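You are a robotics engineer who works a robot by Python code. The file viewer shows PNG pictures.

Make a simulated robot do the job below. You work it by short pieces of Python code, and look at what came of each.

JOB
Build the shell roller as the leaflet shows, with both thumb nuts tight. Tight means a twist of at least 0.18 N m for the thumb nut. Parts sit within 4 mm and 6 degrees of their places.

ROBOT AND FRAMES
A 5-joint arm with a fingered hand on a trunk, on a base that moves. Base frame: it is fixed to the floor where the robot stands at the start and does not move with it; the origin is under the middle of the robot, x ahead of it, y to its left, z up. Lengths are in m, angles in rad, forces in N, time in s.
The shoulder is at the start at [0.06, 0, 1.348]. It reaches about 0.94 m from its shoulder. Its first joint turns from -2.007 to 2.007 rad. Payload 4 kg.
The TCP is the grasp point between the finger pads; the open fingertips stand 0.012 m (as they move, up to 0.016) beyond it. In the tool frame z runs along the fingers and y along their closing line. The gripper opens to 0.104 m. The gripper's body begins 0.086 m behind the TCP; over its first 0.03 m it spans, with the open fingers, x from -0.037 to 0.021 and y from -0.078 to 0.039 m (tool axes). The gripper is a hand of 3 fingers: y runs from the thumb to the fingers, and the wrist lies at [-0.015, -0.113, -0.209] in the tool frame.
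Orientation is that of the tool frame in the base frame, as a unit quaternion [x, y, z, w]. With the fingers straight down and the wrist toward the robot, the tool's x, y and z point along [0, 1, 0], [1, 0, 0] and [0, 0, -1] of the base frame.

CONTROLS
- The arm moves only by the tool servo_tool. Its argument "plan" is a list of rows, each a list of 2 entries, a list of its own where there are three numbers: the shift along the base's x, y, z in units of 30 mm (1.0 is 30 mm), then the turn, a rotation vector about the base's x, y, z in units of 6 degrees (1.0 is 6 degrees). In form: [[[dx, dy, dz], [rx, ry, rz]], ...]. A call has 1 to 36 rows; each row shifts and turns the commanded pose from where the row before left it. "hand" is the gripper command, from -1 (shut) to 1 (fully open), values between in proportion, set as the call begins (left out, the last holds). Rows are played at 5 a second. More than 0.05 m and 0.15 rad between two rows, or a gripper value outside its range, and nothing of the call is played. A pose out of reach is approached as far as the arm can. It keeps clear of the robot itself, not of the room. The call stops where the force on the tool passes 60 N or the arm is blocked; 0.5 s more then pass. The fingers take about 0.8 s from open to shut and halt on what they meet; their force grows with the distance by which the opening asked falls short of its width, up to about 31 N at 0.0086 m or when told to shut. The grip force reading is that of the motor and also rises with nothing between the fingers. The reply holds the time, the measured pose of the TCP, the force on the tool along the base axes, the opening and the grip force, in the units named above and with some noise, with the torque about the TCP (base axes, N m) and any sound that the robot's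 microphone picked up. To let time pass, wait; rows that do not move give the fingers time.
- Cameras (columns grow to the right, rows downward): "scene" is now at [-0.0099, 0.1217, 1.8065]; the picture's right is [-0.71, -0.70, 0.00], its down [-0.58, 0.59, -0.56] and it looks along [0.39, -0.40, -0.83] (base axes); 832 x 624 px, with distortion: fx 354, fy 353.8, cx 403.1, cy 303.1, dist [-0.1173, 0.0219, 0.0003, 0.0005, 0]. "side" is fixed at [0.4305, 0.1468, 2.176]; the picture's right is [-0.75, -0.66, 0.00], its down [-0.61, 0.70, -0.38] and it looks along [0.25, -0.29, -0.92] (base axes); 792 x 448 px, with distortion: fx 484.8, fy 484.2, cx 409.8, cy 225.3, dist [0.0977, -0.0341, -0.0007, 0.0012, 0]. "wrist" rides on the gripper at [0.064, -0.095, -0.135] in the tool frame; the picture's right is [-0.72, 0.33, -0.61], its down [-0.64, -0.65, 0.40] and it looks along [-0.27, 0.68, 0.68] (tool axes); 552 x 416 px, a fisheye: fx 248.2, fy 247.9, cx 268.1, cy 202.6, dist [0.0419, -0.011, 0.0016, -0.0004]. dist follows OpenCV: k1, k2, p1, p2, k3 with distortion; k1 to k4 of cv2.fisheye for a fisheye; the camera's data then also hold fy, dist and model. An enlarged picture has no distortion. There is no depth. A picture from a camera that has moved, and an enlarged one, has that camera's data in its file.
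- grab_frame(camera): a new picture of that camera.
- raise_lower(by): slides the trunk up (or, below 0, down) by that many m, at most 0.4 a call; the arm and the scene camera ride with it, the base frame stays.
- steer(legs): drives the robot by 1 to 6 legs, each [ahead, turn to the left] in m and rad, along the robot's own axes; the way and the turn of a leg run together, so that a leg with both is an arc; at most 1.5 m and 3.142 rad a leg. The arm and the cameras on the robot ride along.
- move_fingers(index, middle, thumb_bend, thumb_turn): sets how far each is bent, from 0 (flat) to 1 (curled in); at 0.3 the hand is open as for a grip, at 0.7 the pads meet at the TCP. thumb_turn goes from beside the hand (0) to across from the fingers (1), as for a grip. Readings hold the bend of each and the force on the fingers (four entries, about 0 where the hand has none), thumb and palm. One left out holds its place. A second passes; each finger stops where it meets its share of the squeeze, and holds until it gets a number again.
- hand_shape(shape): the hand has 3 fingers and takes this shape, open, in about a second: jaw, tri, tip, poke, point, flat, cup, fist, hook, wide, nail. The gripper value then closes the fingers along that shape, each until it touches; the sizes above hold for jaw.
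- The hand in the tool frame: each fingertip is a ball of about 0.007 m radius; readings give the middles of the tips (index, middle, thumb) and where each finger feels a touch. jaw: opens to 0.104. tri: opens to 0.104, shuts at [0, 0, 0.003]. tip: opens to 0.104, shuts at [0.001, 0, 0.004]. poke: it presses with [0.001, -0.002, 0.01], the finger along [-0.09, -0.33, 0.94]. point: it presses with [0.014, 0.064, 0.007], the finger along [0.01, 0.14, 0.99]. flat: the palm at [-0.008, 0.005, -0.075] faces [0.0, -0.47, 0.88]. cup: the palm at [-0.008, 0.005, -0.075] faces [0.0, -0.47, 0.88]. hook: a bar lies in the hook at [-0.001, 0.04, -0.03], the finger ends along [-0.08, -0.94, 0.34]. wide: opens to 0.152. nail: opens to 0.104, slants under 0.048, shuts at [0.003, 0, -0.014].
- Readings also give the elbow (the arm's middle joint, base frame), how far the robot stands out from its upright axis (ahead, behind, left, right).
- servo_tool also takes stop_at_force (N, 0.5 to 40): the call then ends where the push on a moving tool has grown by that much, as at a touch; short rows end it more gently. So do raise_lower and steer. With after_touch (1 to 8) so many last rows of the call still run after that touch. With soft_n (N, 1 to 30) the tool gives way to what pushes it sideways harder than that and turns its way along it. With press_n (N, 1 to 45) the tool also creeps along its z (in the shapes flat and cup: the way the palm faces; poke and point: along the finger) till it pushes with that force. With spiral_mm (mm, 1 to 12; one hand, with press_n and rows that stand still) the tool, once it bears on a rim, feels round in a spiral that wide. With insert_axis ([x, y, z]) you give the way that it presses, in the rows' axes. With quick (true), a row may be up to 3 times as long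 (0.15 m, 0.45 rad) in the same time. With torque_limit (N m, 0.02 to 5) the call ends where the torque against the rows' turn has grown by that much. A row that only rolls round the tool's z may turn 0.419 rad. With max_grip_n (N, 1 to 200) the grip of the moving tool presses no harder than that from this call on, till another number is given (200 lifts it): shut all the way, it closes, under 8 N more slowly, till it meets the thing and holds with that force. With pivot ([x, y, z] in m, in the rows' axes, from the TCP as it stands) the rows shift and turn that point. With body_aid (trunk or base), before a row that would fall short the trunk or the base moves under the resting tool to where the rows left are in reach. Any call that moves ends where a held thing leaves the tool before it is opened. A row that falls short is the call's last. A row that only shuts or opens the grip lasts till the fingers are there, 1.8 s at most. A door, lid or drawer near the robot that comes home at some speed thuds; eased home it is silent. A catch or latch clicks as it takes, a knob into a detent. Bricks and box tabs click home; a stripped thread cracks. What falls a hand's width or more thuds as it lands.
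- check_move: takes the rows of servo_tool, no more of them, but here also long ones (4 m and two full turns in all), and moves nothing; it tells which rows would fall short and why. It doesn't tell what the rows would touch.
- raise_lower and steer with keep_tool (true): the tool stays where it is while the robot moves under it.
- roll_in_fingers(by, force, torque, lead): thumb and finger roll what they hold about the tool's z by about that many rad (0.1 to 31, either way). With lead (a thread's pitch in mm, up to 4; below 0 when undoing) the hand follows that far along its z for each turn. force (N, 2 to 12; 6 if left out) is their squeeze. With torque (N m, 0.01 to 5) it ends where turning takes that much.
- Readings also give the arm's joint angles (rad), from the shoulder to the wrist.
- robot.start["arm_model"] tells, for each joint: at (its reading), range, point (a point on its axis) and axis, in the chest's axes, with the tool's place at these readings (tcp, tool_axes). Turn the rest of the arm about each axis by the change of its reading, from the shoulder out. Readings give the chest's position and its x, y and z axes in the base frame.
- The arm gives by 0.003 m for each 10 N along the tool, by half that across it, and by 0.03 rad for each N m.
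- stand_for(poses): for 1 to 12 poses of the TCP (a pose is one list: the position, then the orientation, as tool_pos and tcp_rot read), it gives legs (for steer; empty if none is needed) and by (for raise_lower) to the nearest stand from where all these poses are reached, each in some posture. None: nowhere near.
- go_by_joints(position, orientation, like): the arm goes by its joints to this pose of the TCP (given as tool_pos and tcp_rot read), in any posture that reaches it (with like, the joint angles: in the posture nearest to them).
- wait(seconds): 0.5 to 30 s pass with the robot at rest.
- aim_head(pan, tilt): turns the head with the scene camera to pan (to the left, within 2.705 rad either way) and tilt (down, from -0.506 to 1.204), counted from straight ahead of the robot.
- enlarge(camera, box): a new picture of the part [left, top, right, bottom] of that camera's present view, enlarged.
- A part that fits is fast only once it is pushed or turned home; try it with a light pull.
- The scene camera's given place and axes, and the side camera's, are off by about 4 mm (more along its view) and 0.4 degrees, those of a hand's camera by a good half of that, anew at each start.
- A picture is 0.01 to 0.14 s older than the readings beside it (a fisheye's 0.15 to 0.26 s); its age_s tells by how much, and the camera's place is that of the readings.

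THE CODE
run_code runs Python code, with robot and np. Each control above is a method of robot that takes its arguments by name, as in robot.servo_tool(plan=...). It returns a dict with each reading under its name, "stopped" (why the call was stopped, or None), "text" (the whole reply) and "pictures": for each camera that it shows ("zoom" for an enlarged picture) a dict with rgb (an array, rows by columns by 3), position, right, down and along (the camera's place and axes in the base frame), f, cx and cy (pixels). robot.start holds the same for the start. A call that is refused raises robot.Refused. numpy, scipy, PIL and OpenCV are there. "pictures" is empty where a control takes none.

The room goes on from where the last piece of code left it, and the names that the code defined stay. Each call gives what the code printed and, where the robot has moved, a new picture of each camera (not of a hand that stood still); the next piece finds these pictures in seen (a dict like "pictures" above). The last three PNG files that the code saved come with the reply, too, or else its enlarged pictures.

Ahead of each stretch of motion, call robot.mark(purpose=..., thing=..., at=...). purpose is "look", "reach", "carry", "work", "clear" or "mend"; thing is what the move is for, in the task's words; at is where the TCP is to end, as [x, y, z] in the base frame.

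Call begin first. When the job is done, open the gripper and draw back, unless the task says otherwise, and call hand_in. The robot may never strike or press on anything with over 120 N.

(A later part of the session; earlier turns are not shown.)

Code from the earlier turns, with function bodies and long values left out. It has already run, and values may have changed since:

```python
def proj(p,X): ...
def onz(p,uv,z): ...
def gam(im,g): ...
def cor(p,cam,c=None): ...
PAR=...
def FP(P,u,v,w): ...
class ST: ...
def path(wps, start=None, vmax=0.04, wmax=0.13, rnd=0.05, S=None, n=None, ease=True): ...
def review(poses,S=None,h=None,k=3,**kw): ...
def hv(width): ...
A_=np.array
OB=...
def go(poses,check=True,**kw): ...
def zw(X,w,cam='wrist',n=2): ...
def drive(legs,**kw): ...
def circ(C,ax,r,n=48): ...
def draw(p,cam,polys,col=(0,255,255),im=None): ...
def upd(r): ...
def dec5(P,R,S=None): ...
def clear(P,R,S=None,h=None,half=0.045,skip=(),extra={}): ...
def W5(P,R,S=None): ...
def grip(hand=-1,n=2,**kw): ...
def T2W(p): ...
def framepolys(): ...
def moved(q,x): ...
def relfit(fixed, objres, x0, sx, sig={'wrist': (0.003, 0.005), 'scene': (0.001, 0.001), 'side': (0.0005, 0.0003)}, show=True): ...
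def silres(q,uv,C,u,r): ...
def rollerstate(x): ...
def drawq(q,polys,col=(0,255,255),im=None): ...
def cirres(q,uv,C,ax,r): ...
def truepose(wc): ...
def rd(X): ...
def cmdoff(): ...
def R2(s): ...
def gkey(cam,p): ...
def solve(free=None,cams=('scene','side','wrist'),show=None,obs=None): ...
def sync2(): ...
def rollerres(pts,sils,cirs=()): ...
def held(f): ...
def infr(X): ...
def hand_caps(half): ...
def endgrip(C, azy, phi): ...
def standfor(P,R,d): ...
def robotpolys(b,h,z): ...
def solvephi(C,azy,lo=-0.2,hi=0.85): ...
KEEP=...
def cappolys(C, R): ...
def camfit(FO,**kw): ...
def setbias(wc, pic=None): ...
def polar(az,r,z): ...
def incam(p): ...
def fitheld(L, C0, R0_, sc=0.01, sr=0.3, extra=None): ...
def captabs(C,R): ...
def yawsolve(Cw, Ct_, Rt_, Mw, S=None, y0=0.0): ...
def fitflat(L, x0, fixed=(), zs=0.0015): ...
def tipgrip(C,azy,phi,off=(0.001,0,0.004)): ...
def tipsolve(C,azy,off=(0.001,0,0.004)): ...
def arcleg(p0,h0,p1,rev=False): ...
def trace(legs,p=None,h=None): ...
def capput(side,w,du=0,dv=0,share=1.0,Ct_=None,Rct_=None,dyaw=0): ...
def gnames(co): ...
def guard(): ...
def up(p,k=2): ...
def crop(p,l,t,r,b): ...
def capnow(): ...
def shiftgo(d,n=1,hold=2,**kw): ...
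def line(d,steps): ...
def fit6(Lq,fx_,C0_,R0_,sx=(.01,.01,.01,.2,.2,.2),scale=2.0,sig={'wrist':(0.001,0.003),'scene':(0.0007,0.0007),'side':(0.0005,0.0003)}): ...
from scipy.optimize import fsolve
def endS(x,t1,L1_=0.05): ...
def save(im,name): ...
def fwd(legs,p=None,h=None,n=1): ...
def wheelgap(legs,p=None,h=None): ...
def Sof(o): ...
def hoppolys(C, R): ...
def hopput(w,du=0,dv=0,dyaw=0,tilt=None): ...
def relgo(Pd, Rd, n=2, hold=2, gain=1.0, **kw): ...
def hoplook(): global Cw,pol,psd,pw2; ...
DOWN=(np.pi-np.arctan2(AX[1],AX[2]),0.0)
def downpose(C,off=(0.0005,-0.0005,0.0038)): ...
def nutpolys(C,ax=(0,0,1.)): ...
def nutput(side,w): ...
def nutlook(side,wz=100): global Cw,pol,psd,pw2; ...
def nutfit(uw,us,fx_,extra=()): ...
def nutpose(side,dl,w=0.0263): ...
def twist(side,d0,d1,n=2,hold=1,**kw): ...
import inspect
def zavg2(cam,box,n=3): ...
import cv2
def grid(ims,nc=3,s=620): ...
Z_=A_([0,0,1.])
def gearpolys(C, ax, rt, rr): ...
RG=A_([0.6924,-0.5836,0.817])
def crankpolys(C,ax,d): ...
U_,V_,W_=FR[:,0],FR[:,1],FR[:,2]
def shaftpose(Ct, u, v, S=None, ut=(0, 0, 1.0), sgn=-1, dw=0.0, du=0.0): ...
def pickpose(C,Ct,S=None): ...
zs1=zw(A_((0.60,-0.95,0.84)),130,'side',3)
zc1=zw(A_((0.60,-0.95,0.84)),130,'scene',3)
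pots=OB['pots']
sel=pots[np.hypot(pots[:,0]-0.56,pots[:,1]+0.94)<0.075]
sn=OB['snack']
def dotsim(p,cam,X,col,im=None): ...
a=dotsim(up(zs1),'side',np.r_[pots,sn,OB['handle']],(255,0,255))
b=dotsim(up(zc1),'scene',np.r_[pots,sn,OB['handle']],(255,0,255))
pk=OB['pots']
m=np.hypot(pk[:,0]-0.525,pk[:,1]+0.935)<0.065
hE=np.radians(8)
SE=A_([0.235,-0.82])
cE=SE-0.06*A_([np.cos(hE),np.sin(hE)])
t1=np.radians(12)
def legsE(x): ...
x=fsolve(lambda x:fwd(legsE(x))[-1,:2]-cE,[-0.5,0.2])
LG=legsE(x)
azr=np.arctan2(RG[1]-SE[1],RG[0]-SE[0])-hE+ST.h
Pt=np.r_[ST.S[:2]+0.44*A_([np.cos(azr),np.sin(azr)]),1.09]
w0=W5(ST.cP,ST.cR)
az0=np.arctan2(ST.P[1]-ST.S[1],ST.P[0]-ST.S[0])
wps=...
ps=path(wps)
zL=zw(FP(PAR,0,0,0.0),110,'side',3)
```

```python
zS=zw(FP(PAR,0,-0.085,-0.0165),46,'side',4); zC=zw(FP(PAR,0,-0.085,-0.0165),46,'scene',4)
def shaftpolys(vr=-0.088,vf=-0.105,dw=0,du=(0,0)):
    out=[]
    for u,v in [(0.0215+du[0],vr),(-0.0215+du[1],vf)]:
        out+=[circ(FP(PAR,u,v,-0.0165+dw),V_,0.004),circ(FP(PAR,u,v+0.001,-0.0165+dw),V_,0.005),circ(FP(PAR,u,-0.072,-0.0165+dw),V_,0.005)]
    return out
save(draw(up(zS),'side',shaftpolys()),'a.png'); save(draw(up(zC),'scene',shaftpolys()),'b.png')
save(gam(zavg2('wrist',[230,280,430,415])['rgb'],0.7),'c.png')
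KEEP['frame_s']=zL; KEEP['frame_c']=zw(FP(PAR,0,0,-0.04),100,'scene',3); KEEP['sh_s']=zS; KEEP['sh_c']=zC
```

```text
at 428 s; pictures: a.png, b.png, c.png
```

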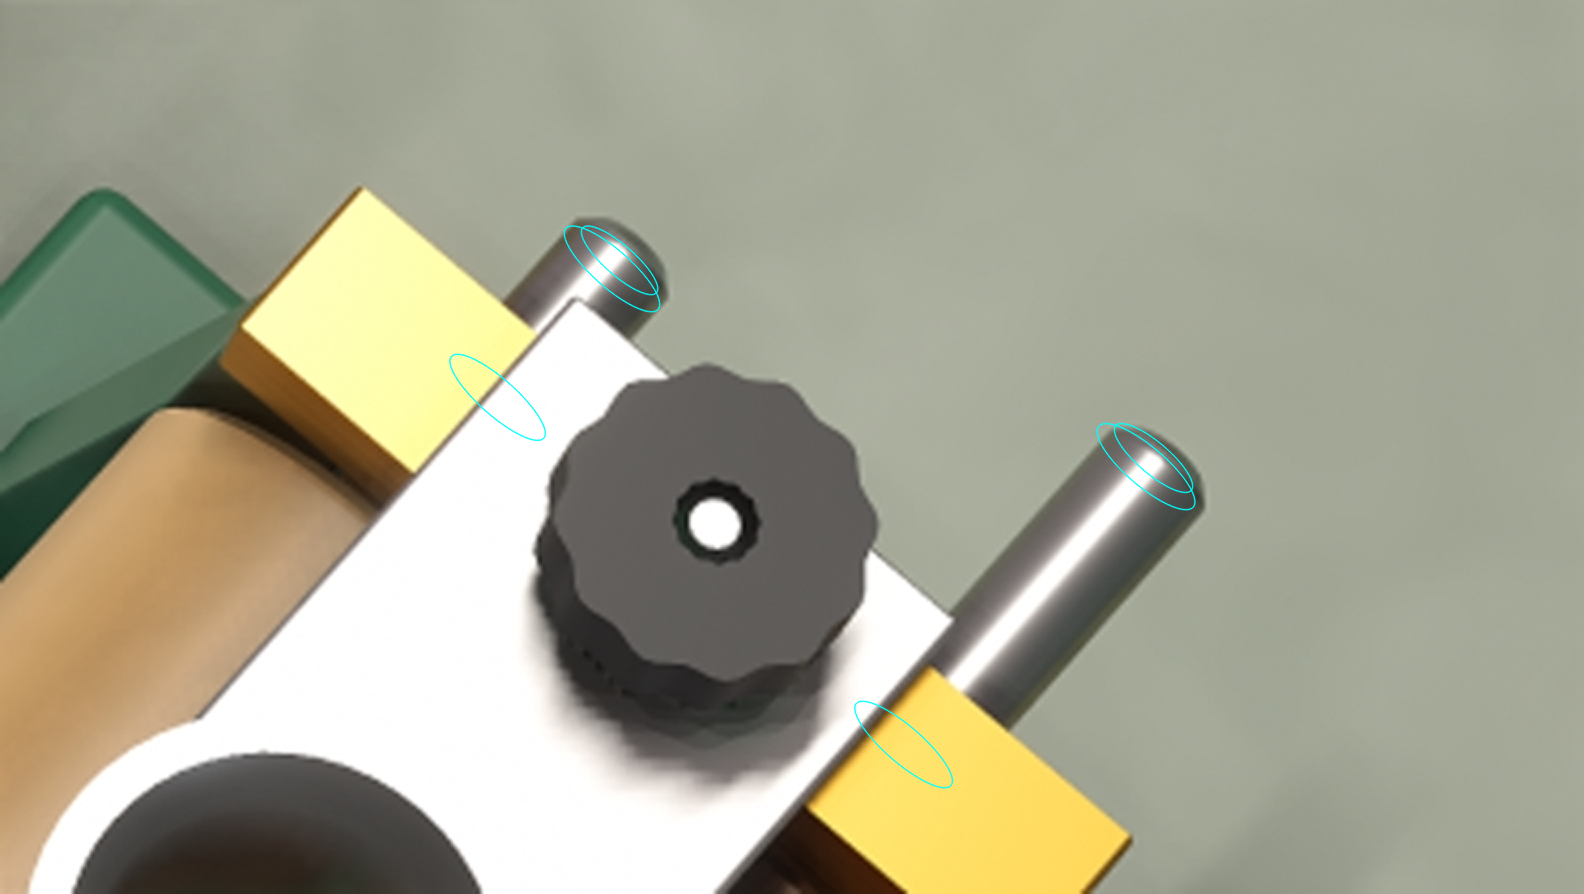

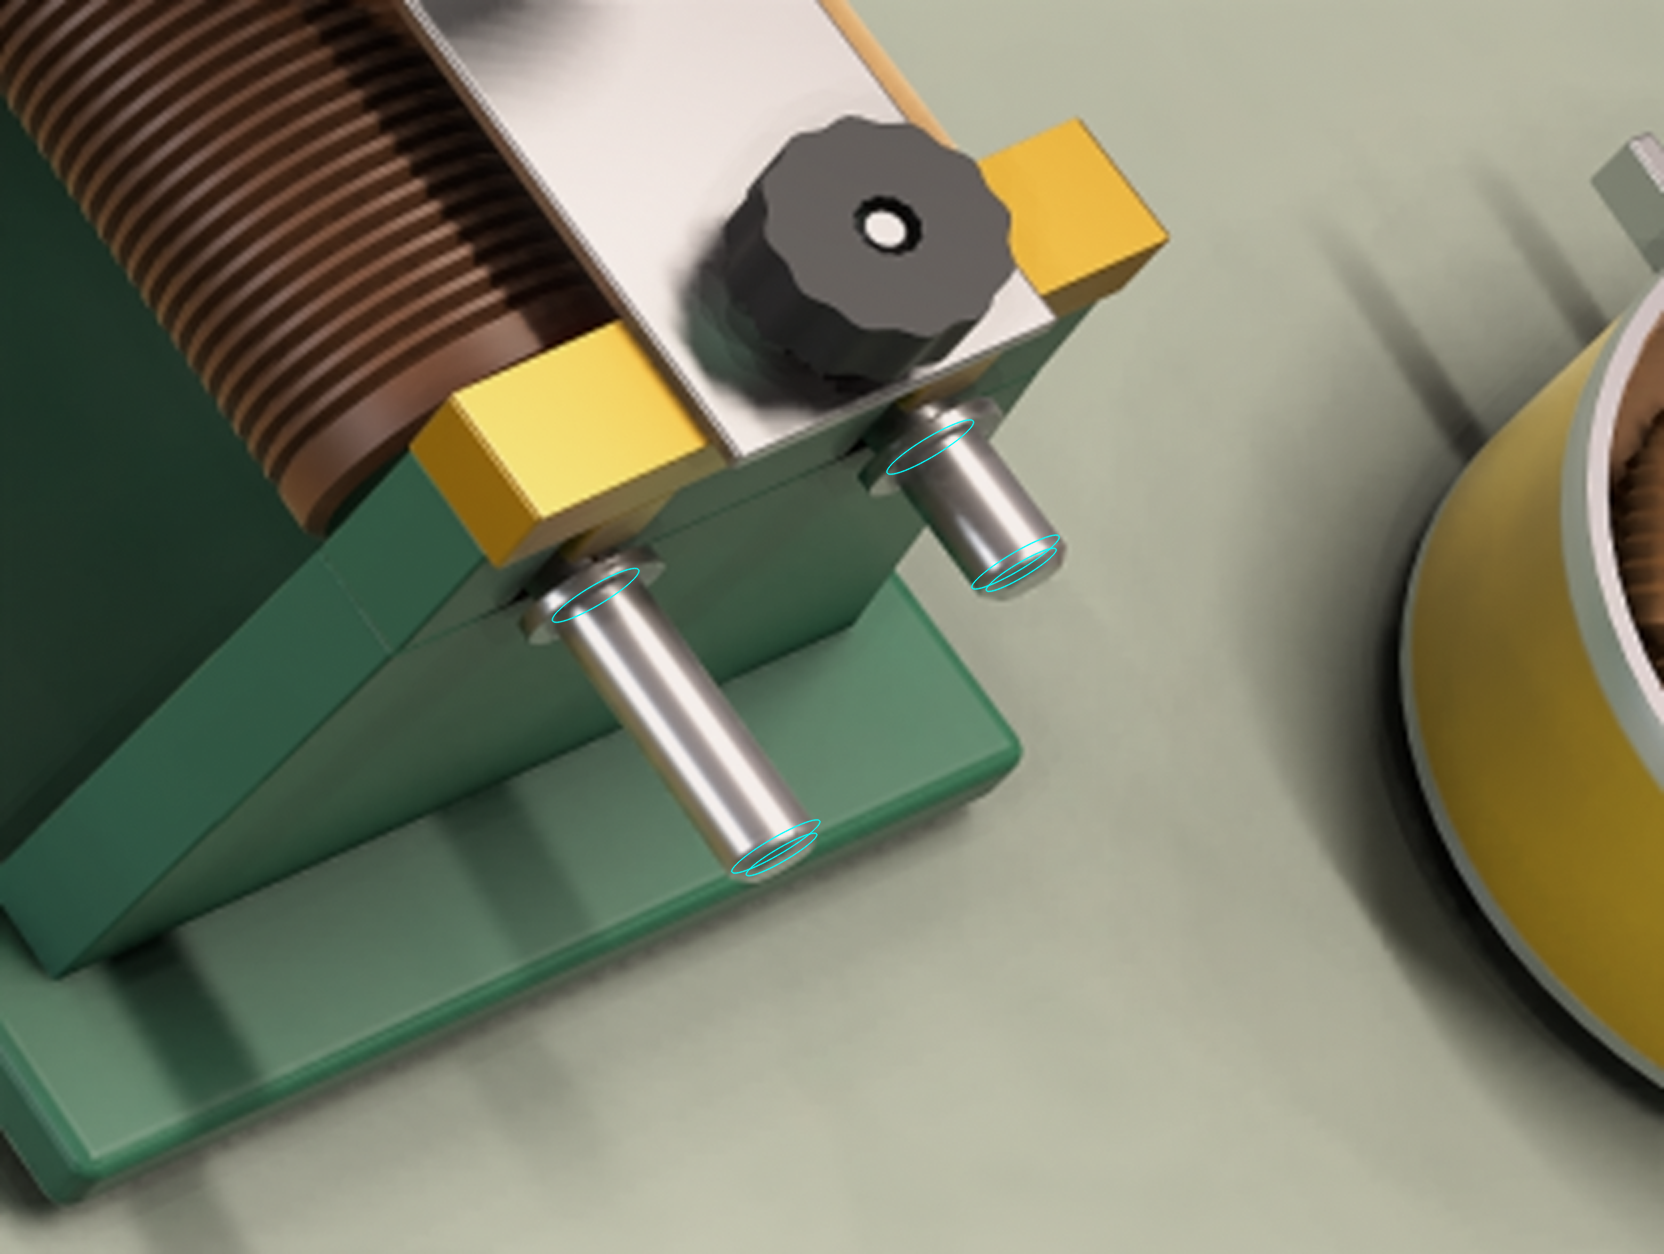

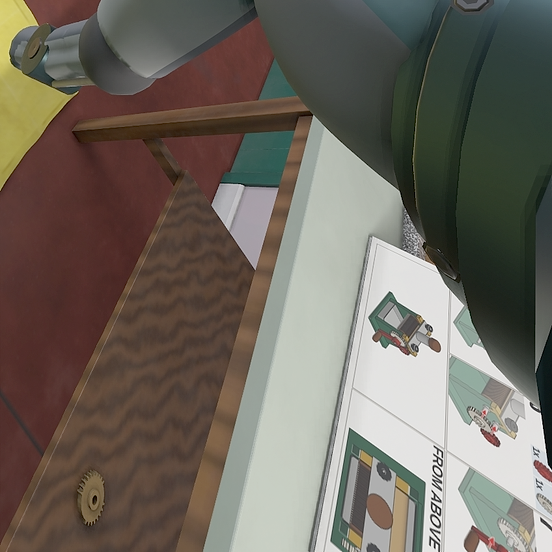

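```python
zU=zavg2('wrist',[230,280,430,415]); cu=cor(zU,'wrist')
foot=onz(cu,(76,132),0.0); print('foot',foot)
for z in [0.14,0.16,0.18,0.2,0.22]:
    print(z,'stretcher',onz(cu,(150,141),z),'corner',onz(cu,(186,171),z),'edge',onz(cu,(10,545),z),'gear',onz(cu,(95,498),z+0.01))
zg=zavg2('wrist',[245,385,285,415],5); save(gam(up(zg)['rgb'],0.6),'a.png')
zl=zavg2('side',[315,375,365,425],4); save(up(zl)['rgb'],'b.png')
zs_=zavg2('scene',[480,140,560,240],4); save(up(zs_)['rgb'],'c.png')
```

```text
foot [0.4672 0.5872 0.    ]
0.14 stretcher [0.615  0.6827 0.14  ] corner [0.7781 0.7208 0.14  ] edge [ 0.7255 -0.0756  0.14  ] gear [0.8597 0.054  0.15  ]
0.16 stretcher [0.6008 0.6688 0.16  ] corner [0.7609 0.7061 0.16  ] edge [ 0.7093 -0.0757  0.16  ] gear [0.8408 0.0515 0.17  ]
0.18 stretcher [0.5866 0.6548 0.18  ] corner [0.7437 0.6915 0.18  ] edge [ 0.693  -0.0758  0.18  ] gear [0.8219 0.0491 0.19  ]
0.2 stretcher [0.5724 0.6408 0.2   ] corner [0.7265 0.6768 0.2   ] edge [ 0.6768 -0.0758  0.2   ] gear [0.803  0.0466 0.21  ]
0.22 stretcher [0.5581 0.6268 0.22  ] corner [0.7093 0.6621 0.22  ] edge [ 0.6605 -0.0759  0.22  ] gear [0.7841 0.0441 0.23  ]
at 428 s; pictures: a.png, b.png, c.png
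```

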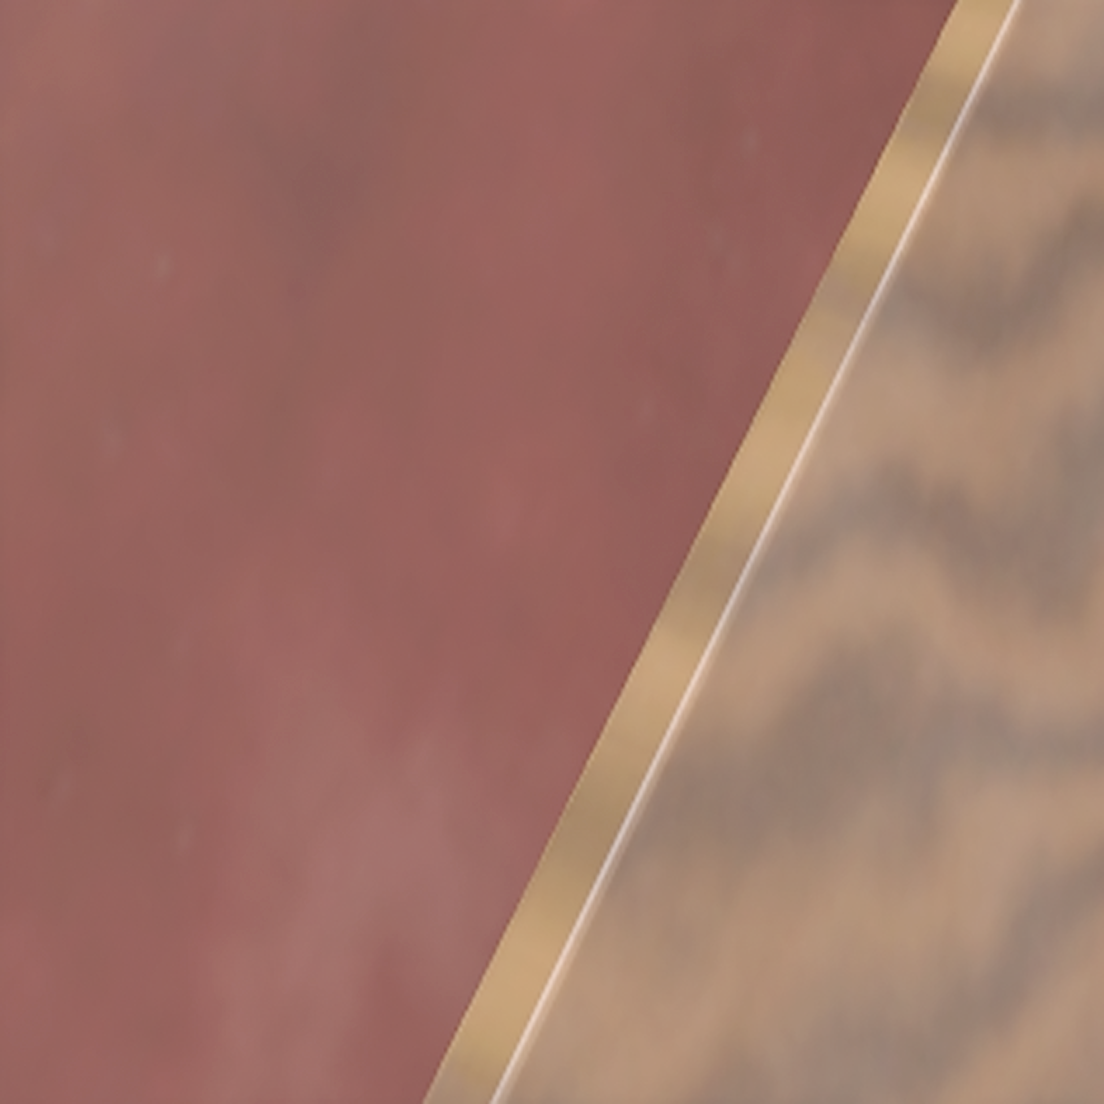

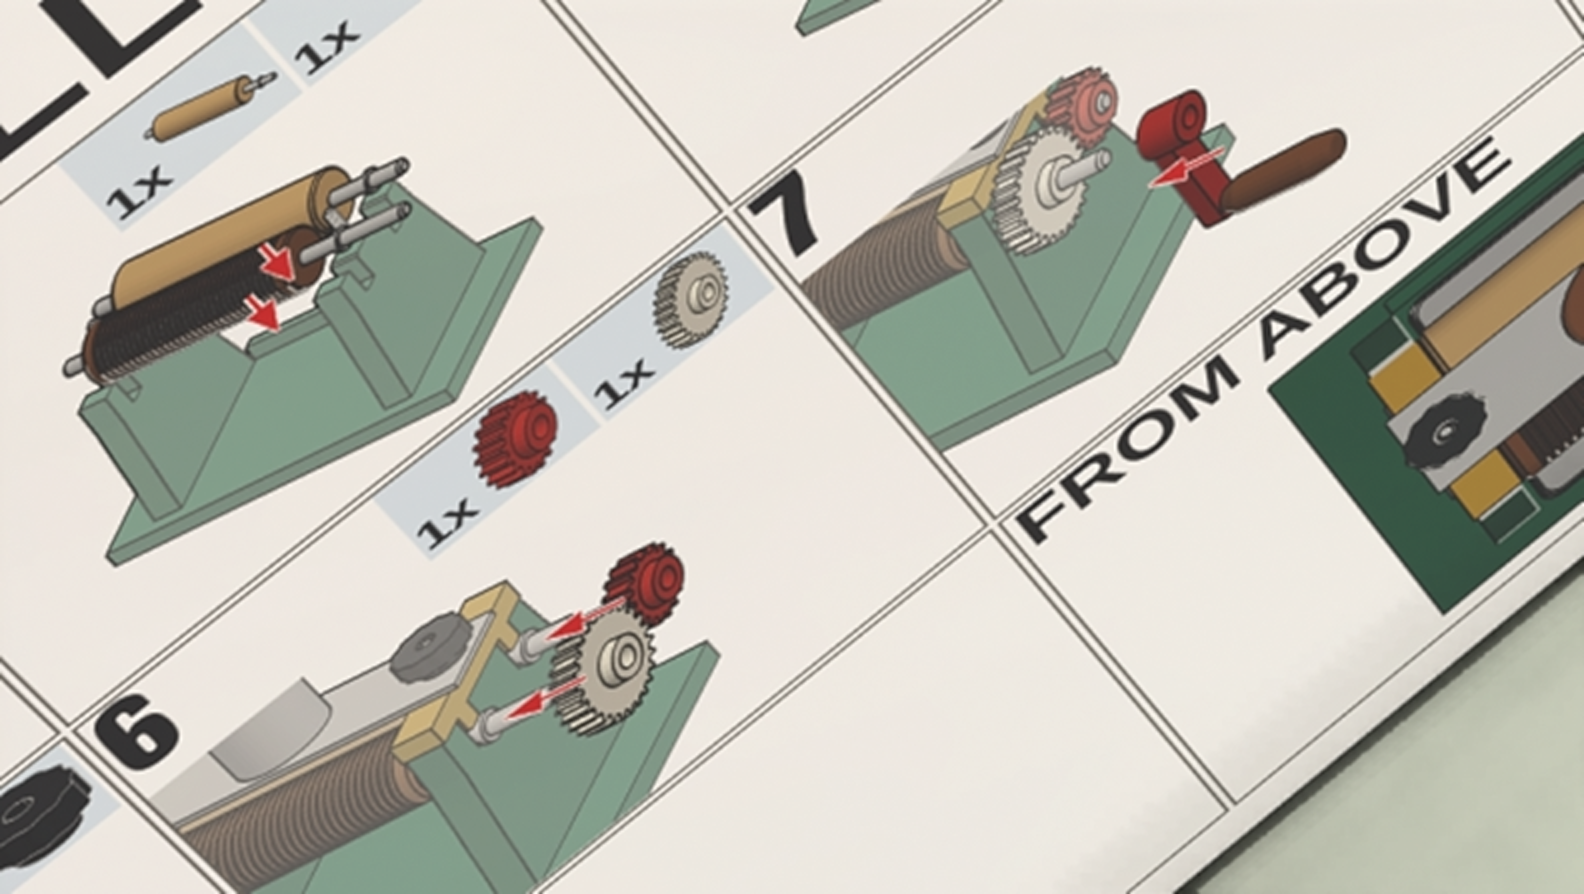

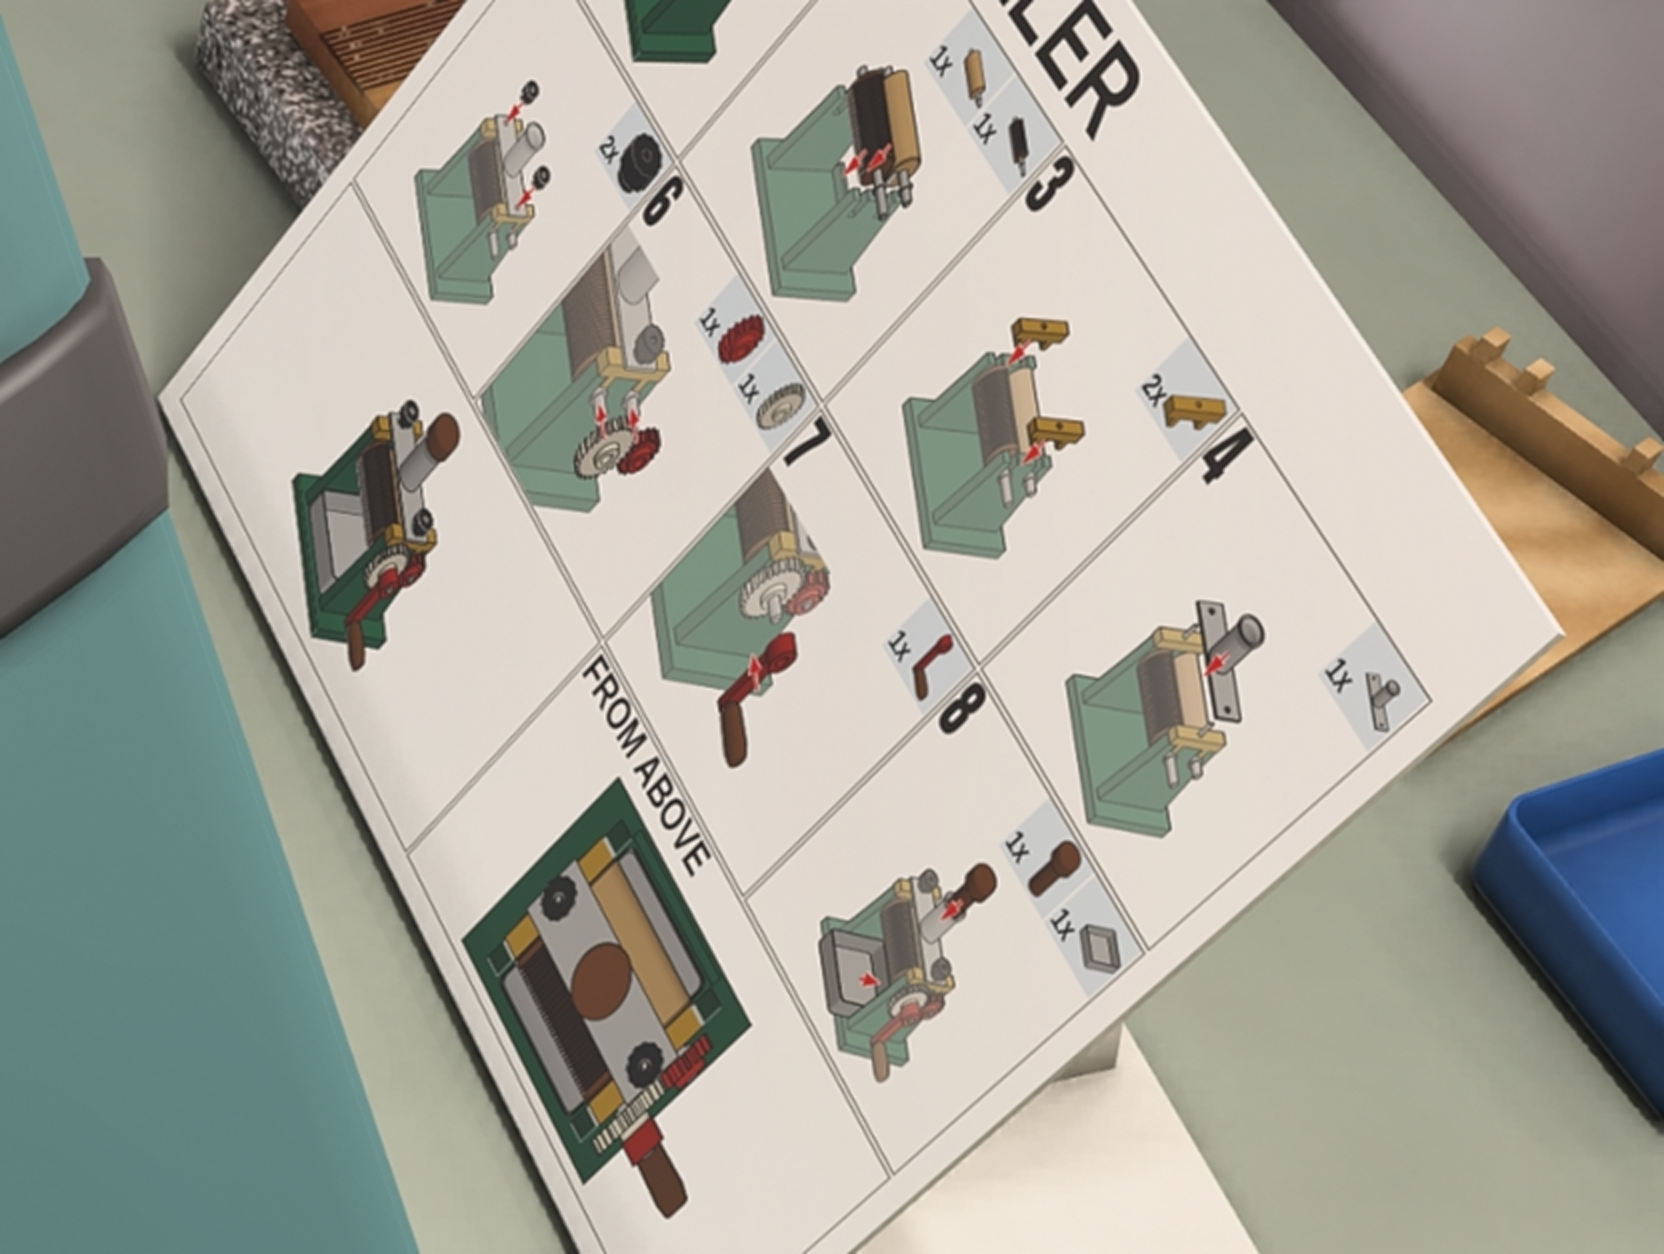

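```python
for z in [0.28,0.3]: print(z,'stretcher',onz(cu,(150,141),z),'corner',onz(cu,(186,171),z),'edge',onz(cu,(10,545),z))
Gx=onz(cu,(93,498),0.31); print(Gx)
zg=zw(Gx,40,'wrist',5); a=draw(up(zg),'wrist',[circ(Gx,Z_,0.0278)],im=gam(up(zg)['rgb'],0.7)); save(a,'a.png')
```

```text
0.28 stretcher [0.5155 0.5849 0.28  ] corner [0.6576 0.6181 0.28  ] edge [ 0.6118 -0.0762  0.28  ]
0.3 stretcher [0.5012 0.5709 0.3   ] corner [0.6404 0.6034 0.3   ] edge [ 0.5955 -0.0763  0.3   ]
[0.7046 0.0322 0.31  ]
at 428 s; pictures: a.png
```

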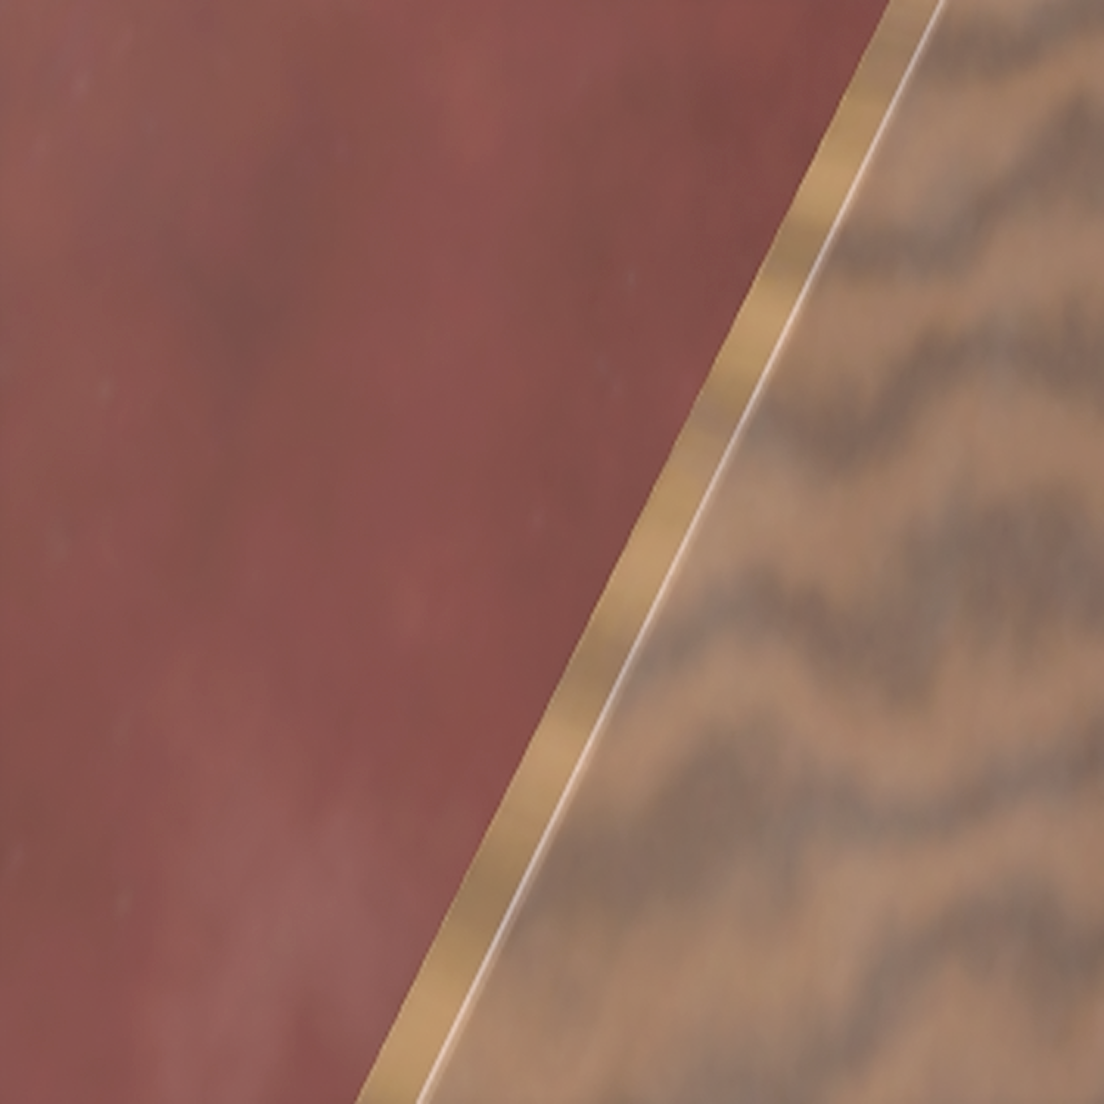

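```python
zg=zavg2('wrist',[225,405,335,415],5); a=draw(up(zg,3),'wrist',[circ(Gx,Z_,0.0278)],im=gam(up(zg,3)['rgb'],0.7)); save(a,'a.png')
```

```text
at 428 s; pictures: a.png
```

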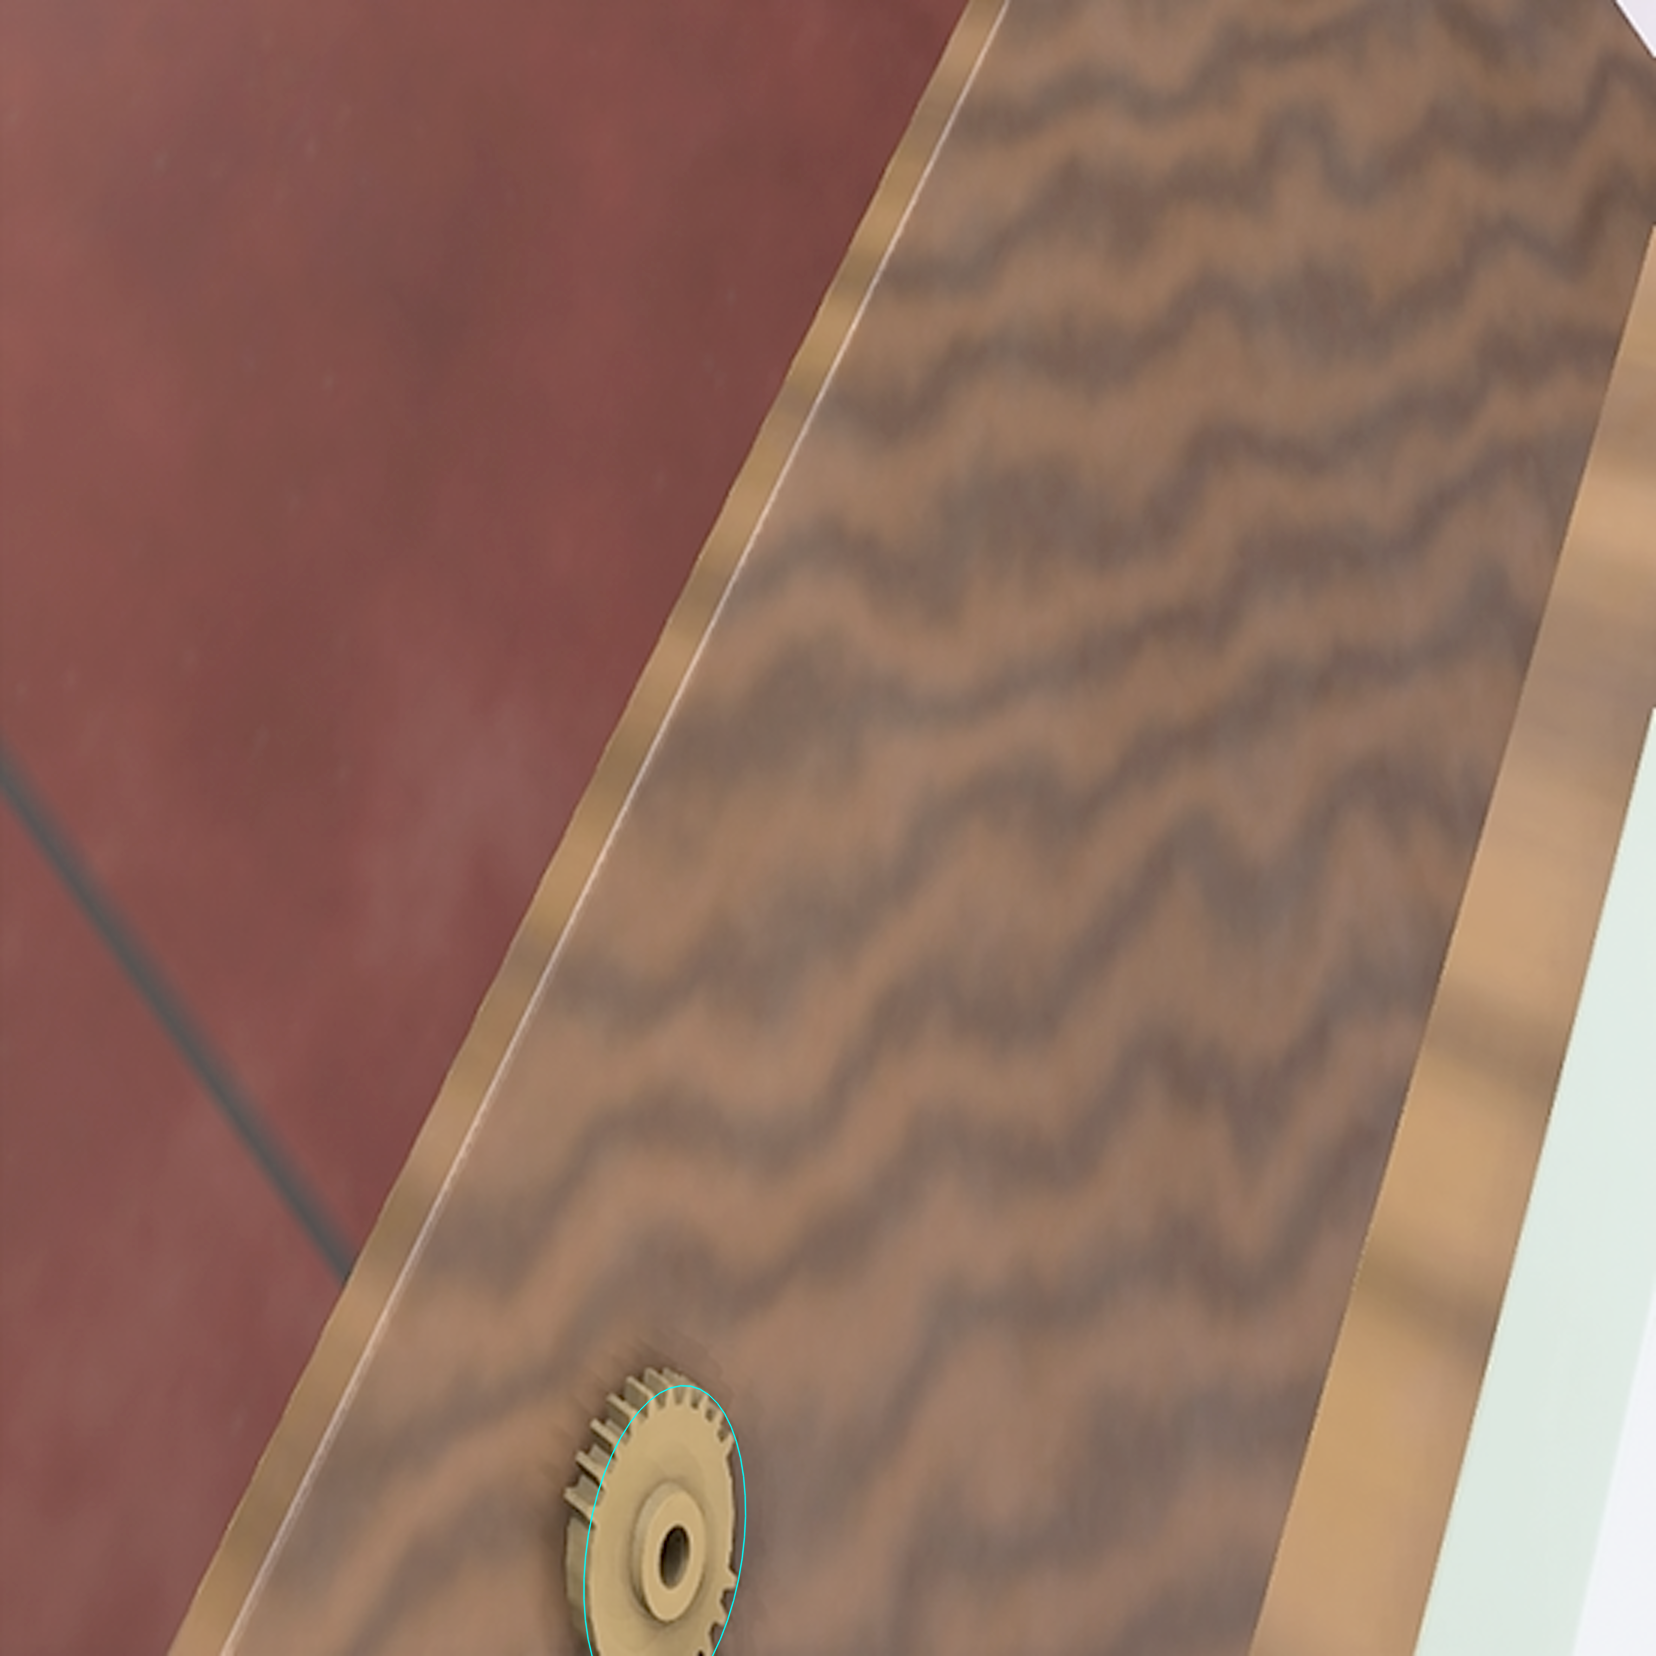

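```python
x=fsolve(lambda x:fwd(legsE(x))[-1,:2]-cE,[-0.5,0.2]); LG=legsE(x); print(LG,fwd(LG),wheelgap(LG))
robot.mark(purpose='reach',thing='small red gear',at=[float(RG[0]),float(RG[1]),0.83])
r=upd(robot.hand_shape(shape='jaw')); print(r['fingertips'])
r=drive(LG)
```

```text
[[-0.5429580523341654, 0.20943951023931956], [0.21716157260387603, -1.6320097089914187]] [[ 0.0637 -0.9867  1.7716]
 [ 0.1756 -0.8284  0.1396]] (array([0.055, 0.139]), array([0.13 , 0.183]))
[[0.0052, 0.0583, 0.0033], [-0.0115, 0.0558, 0.0044], [-0.0003, -0.059, 0.0019]]
t 437.1 stop None P [ 0.6346 -0.6217  1.0899] dP mm [0. 0. 0.] dR deg [0. 0. 0.] F [0.0, 0.2, -0.1] T [0.01, 0.0, -0.03] w 0.0991 gf 0.0 ff [0.0, 0.0, 0.1, 0.0, 0.1, 0.0]
{'stops so far': 1, 'cut short': 'leg 2'}
base [ 0.1773 -0.8236  0.119 ] chest [ 0.1834 -0.8216  1.3503] head 6.92 deg S [ 0.243  -0.8144  1.3481] q [-0.298  0.482  0.     2.386  0.    -0.379  0.007]
at 437 s; pictures: scene, wrist, side
```

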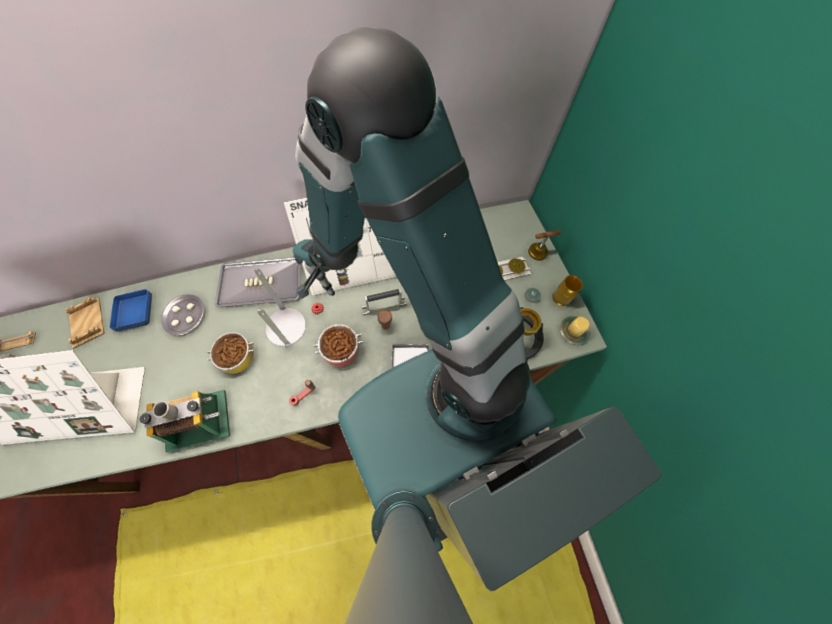

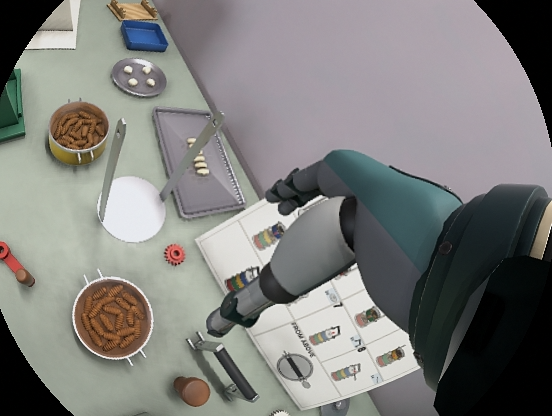

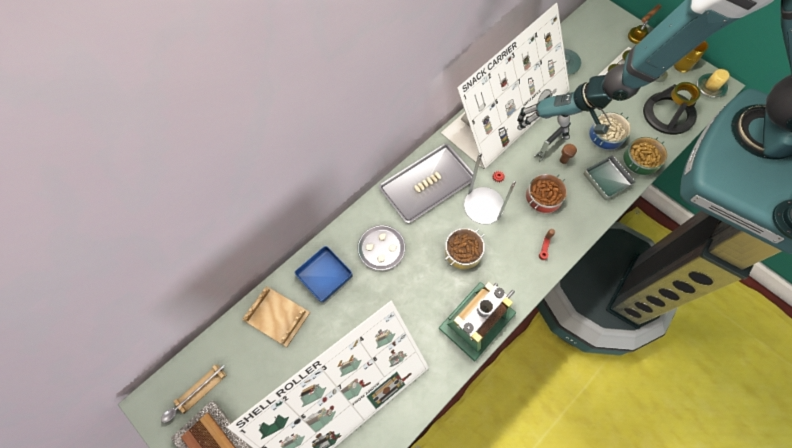

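```python
print(r['text'][:400]); print([ (k,v) for k,v in r.items() if k in('cut short','stopped','sound')]); print(r['text'][-500:])
sync2()
Cg=A_([-0.0015,-0.0005,0.0125])
Pg,Rg=pickpose(RG,Cg); print(Pg,np.degrees(dec5(Pg,Rg)))
ps=path([(Pg+[-0.012,-0.008,0.12],DOWN[0],0.0),(Pg+[0,0,0.025],DOWN[0],0.0)]); review(ps,half=0.032,skip=('rg',))
print(clear(Pg,Rg,half=0.032,skip=('rg','table'))[:4])
zw_=zw(RG,70,'wrist',2); save(draw(up(zw_),'wrist',gearpolys(RG,Z_,0.0185,0.015)),'a.png')
```

```text
t: 437.1
tool_pos: [0.6346, -0.6217, 1.0899]
tcp_rot: [0.547, 0.837, 0.002, -0.002]
wrist_force: [0.0, 0.2, -0.1]
torque: [0.01, 0.0, -0.03]
gripper_width: 0.0991
gripper_force: 0.0
shape: jaw
bend: [0.3, 0.3, 0.32, 0.98]
finger forces: [0.0, 0.0, 0.1, 0.0, 0.1, 0.0]
fingertips: [[0.0055, 0.0589, 0.0034], [-0.011, 0.0584, 0.0044], [0.0, -0.0601, 0.0025]]
joint angles: [-0.298, 0.482, 0.0, 2.386, 0
[('stopped', None), ('cut short', 'leg 2')]
s: [[0.0055, 0.0589, 0.0034], [-0.011, 0.0584, 0.0044], [0.0, -0.0601, 0.0025]]
joint angles: [-0.298, 0.482, 0.0, 2.386, 0.0, -0.379, 0.007]
elbow: [0.4091, -0.7355, 1.6291]
trunk travel left (down, up): [-0.861, 0.129]
robot x, y, heading: [0.1773, -0.8236, 0.119]
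stands out: [0.557, 0.286, 0.326, 0.326]
chest position: [0.1834, -0.8216, 1.3503]
chest axes: [[0.9927, 0.1204, -0.005], [-0.1204, 0.9927, -0.0001], [0.005, 0.0007, 1.0]]
head pan, tilt: [-0.45, 1.1]
stops so far: 1
cut short: leg 2
[ 0.6923 -0.582   0.8295] [ 25.5457 142.9995   0.0002  -0.0001]
10 rows; clear [(0.015, 'snack', 'f2', 9), (0.024, 'table', 'f1t', 9), (0.039, 'pots', 'thumbb', 9)]
 q min [-0.33  0.51  1.82 -0.58  0.    0.33] max [-0.3   1.26  2.37 -0.39  0.01  0.48]
[(0.006, 'snack', 'f2'), (0.032, 'pots', 'thumbb'), (0.05, 'rods', 'f1'), (0.084, 'handle', 'neck')]
at 437 s; pictures: scene, wrist, side, a.png
```

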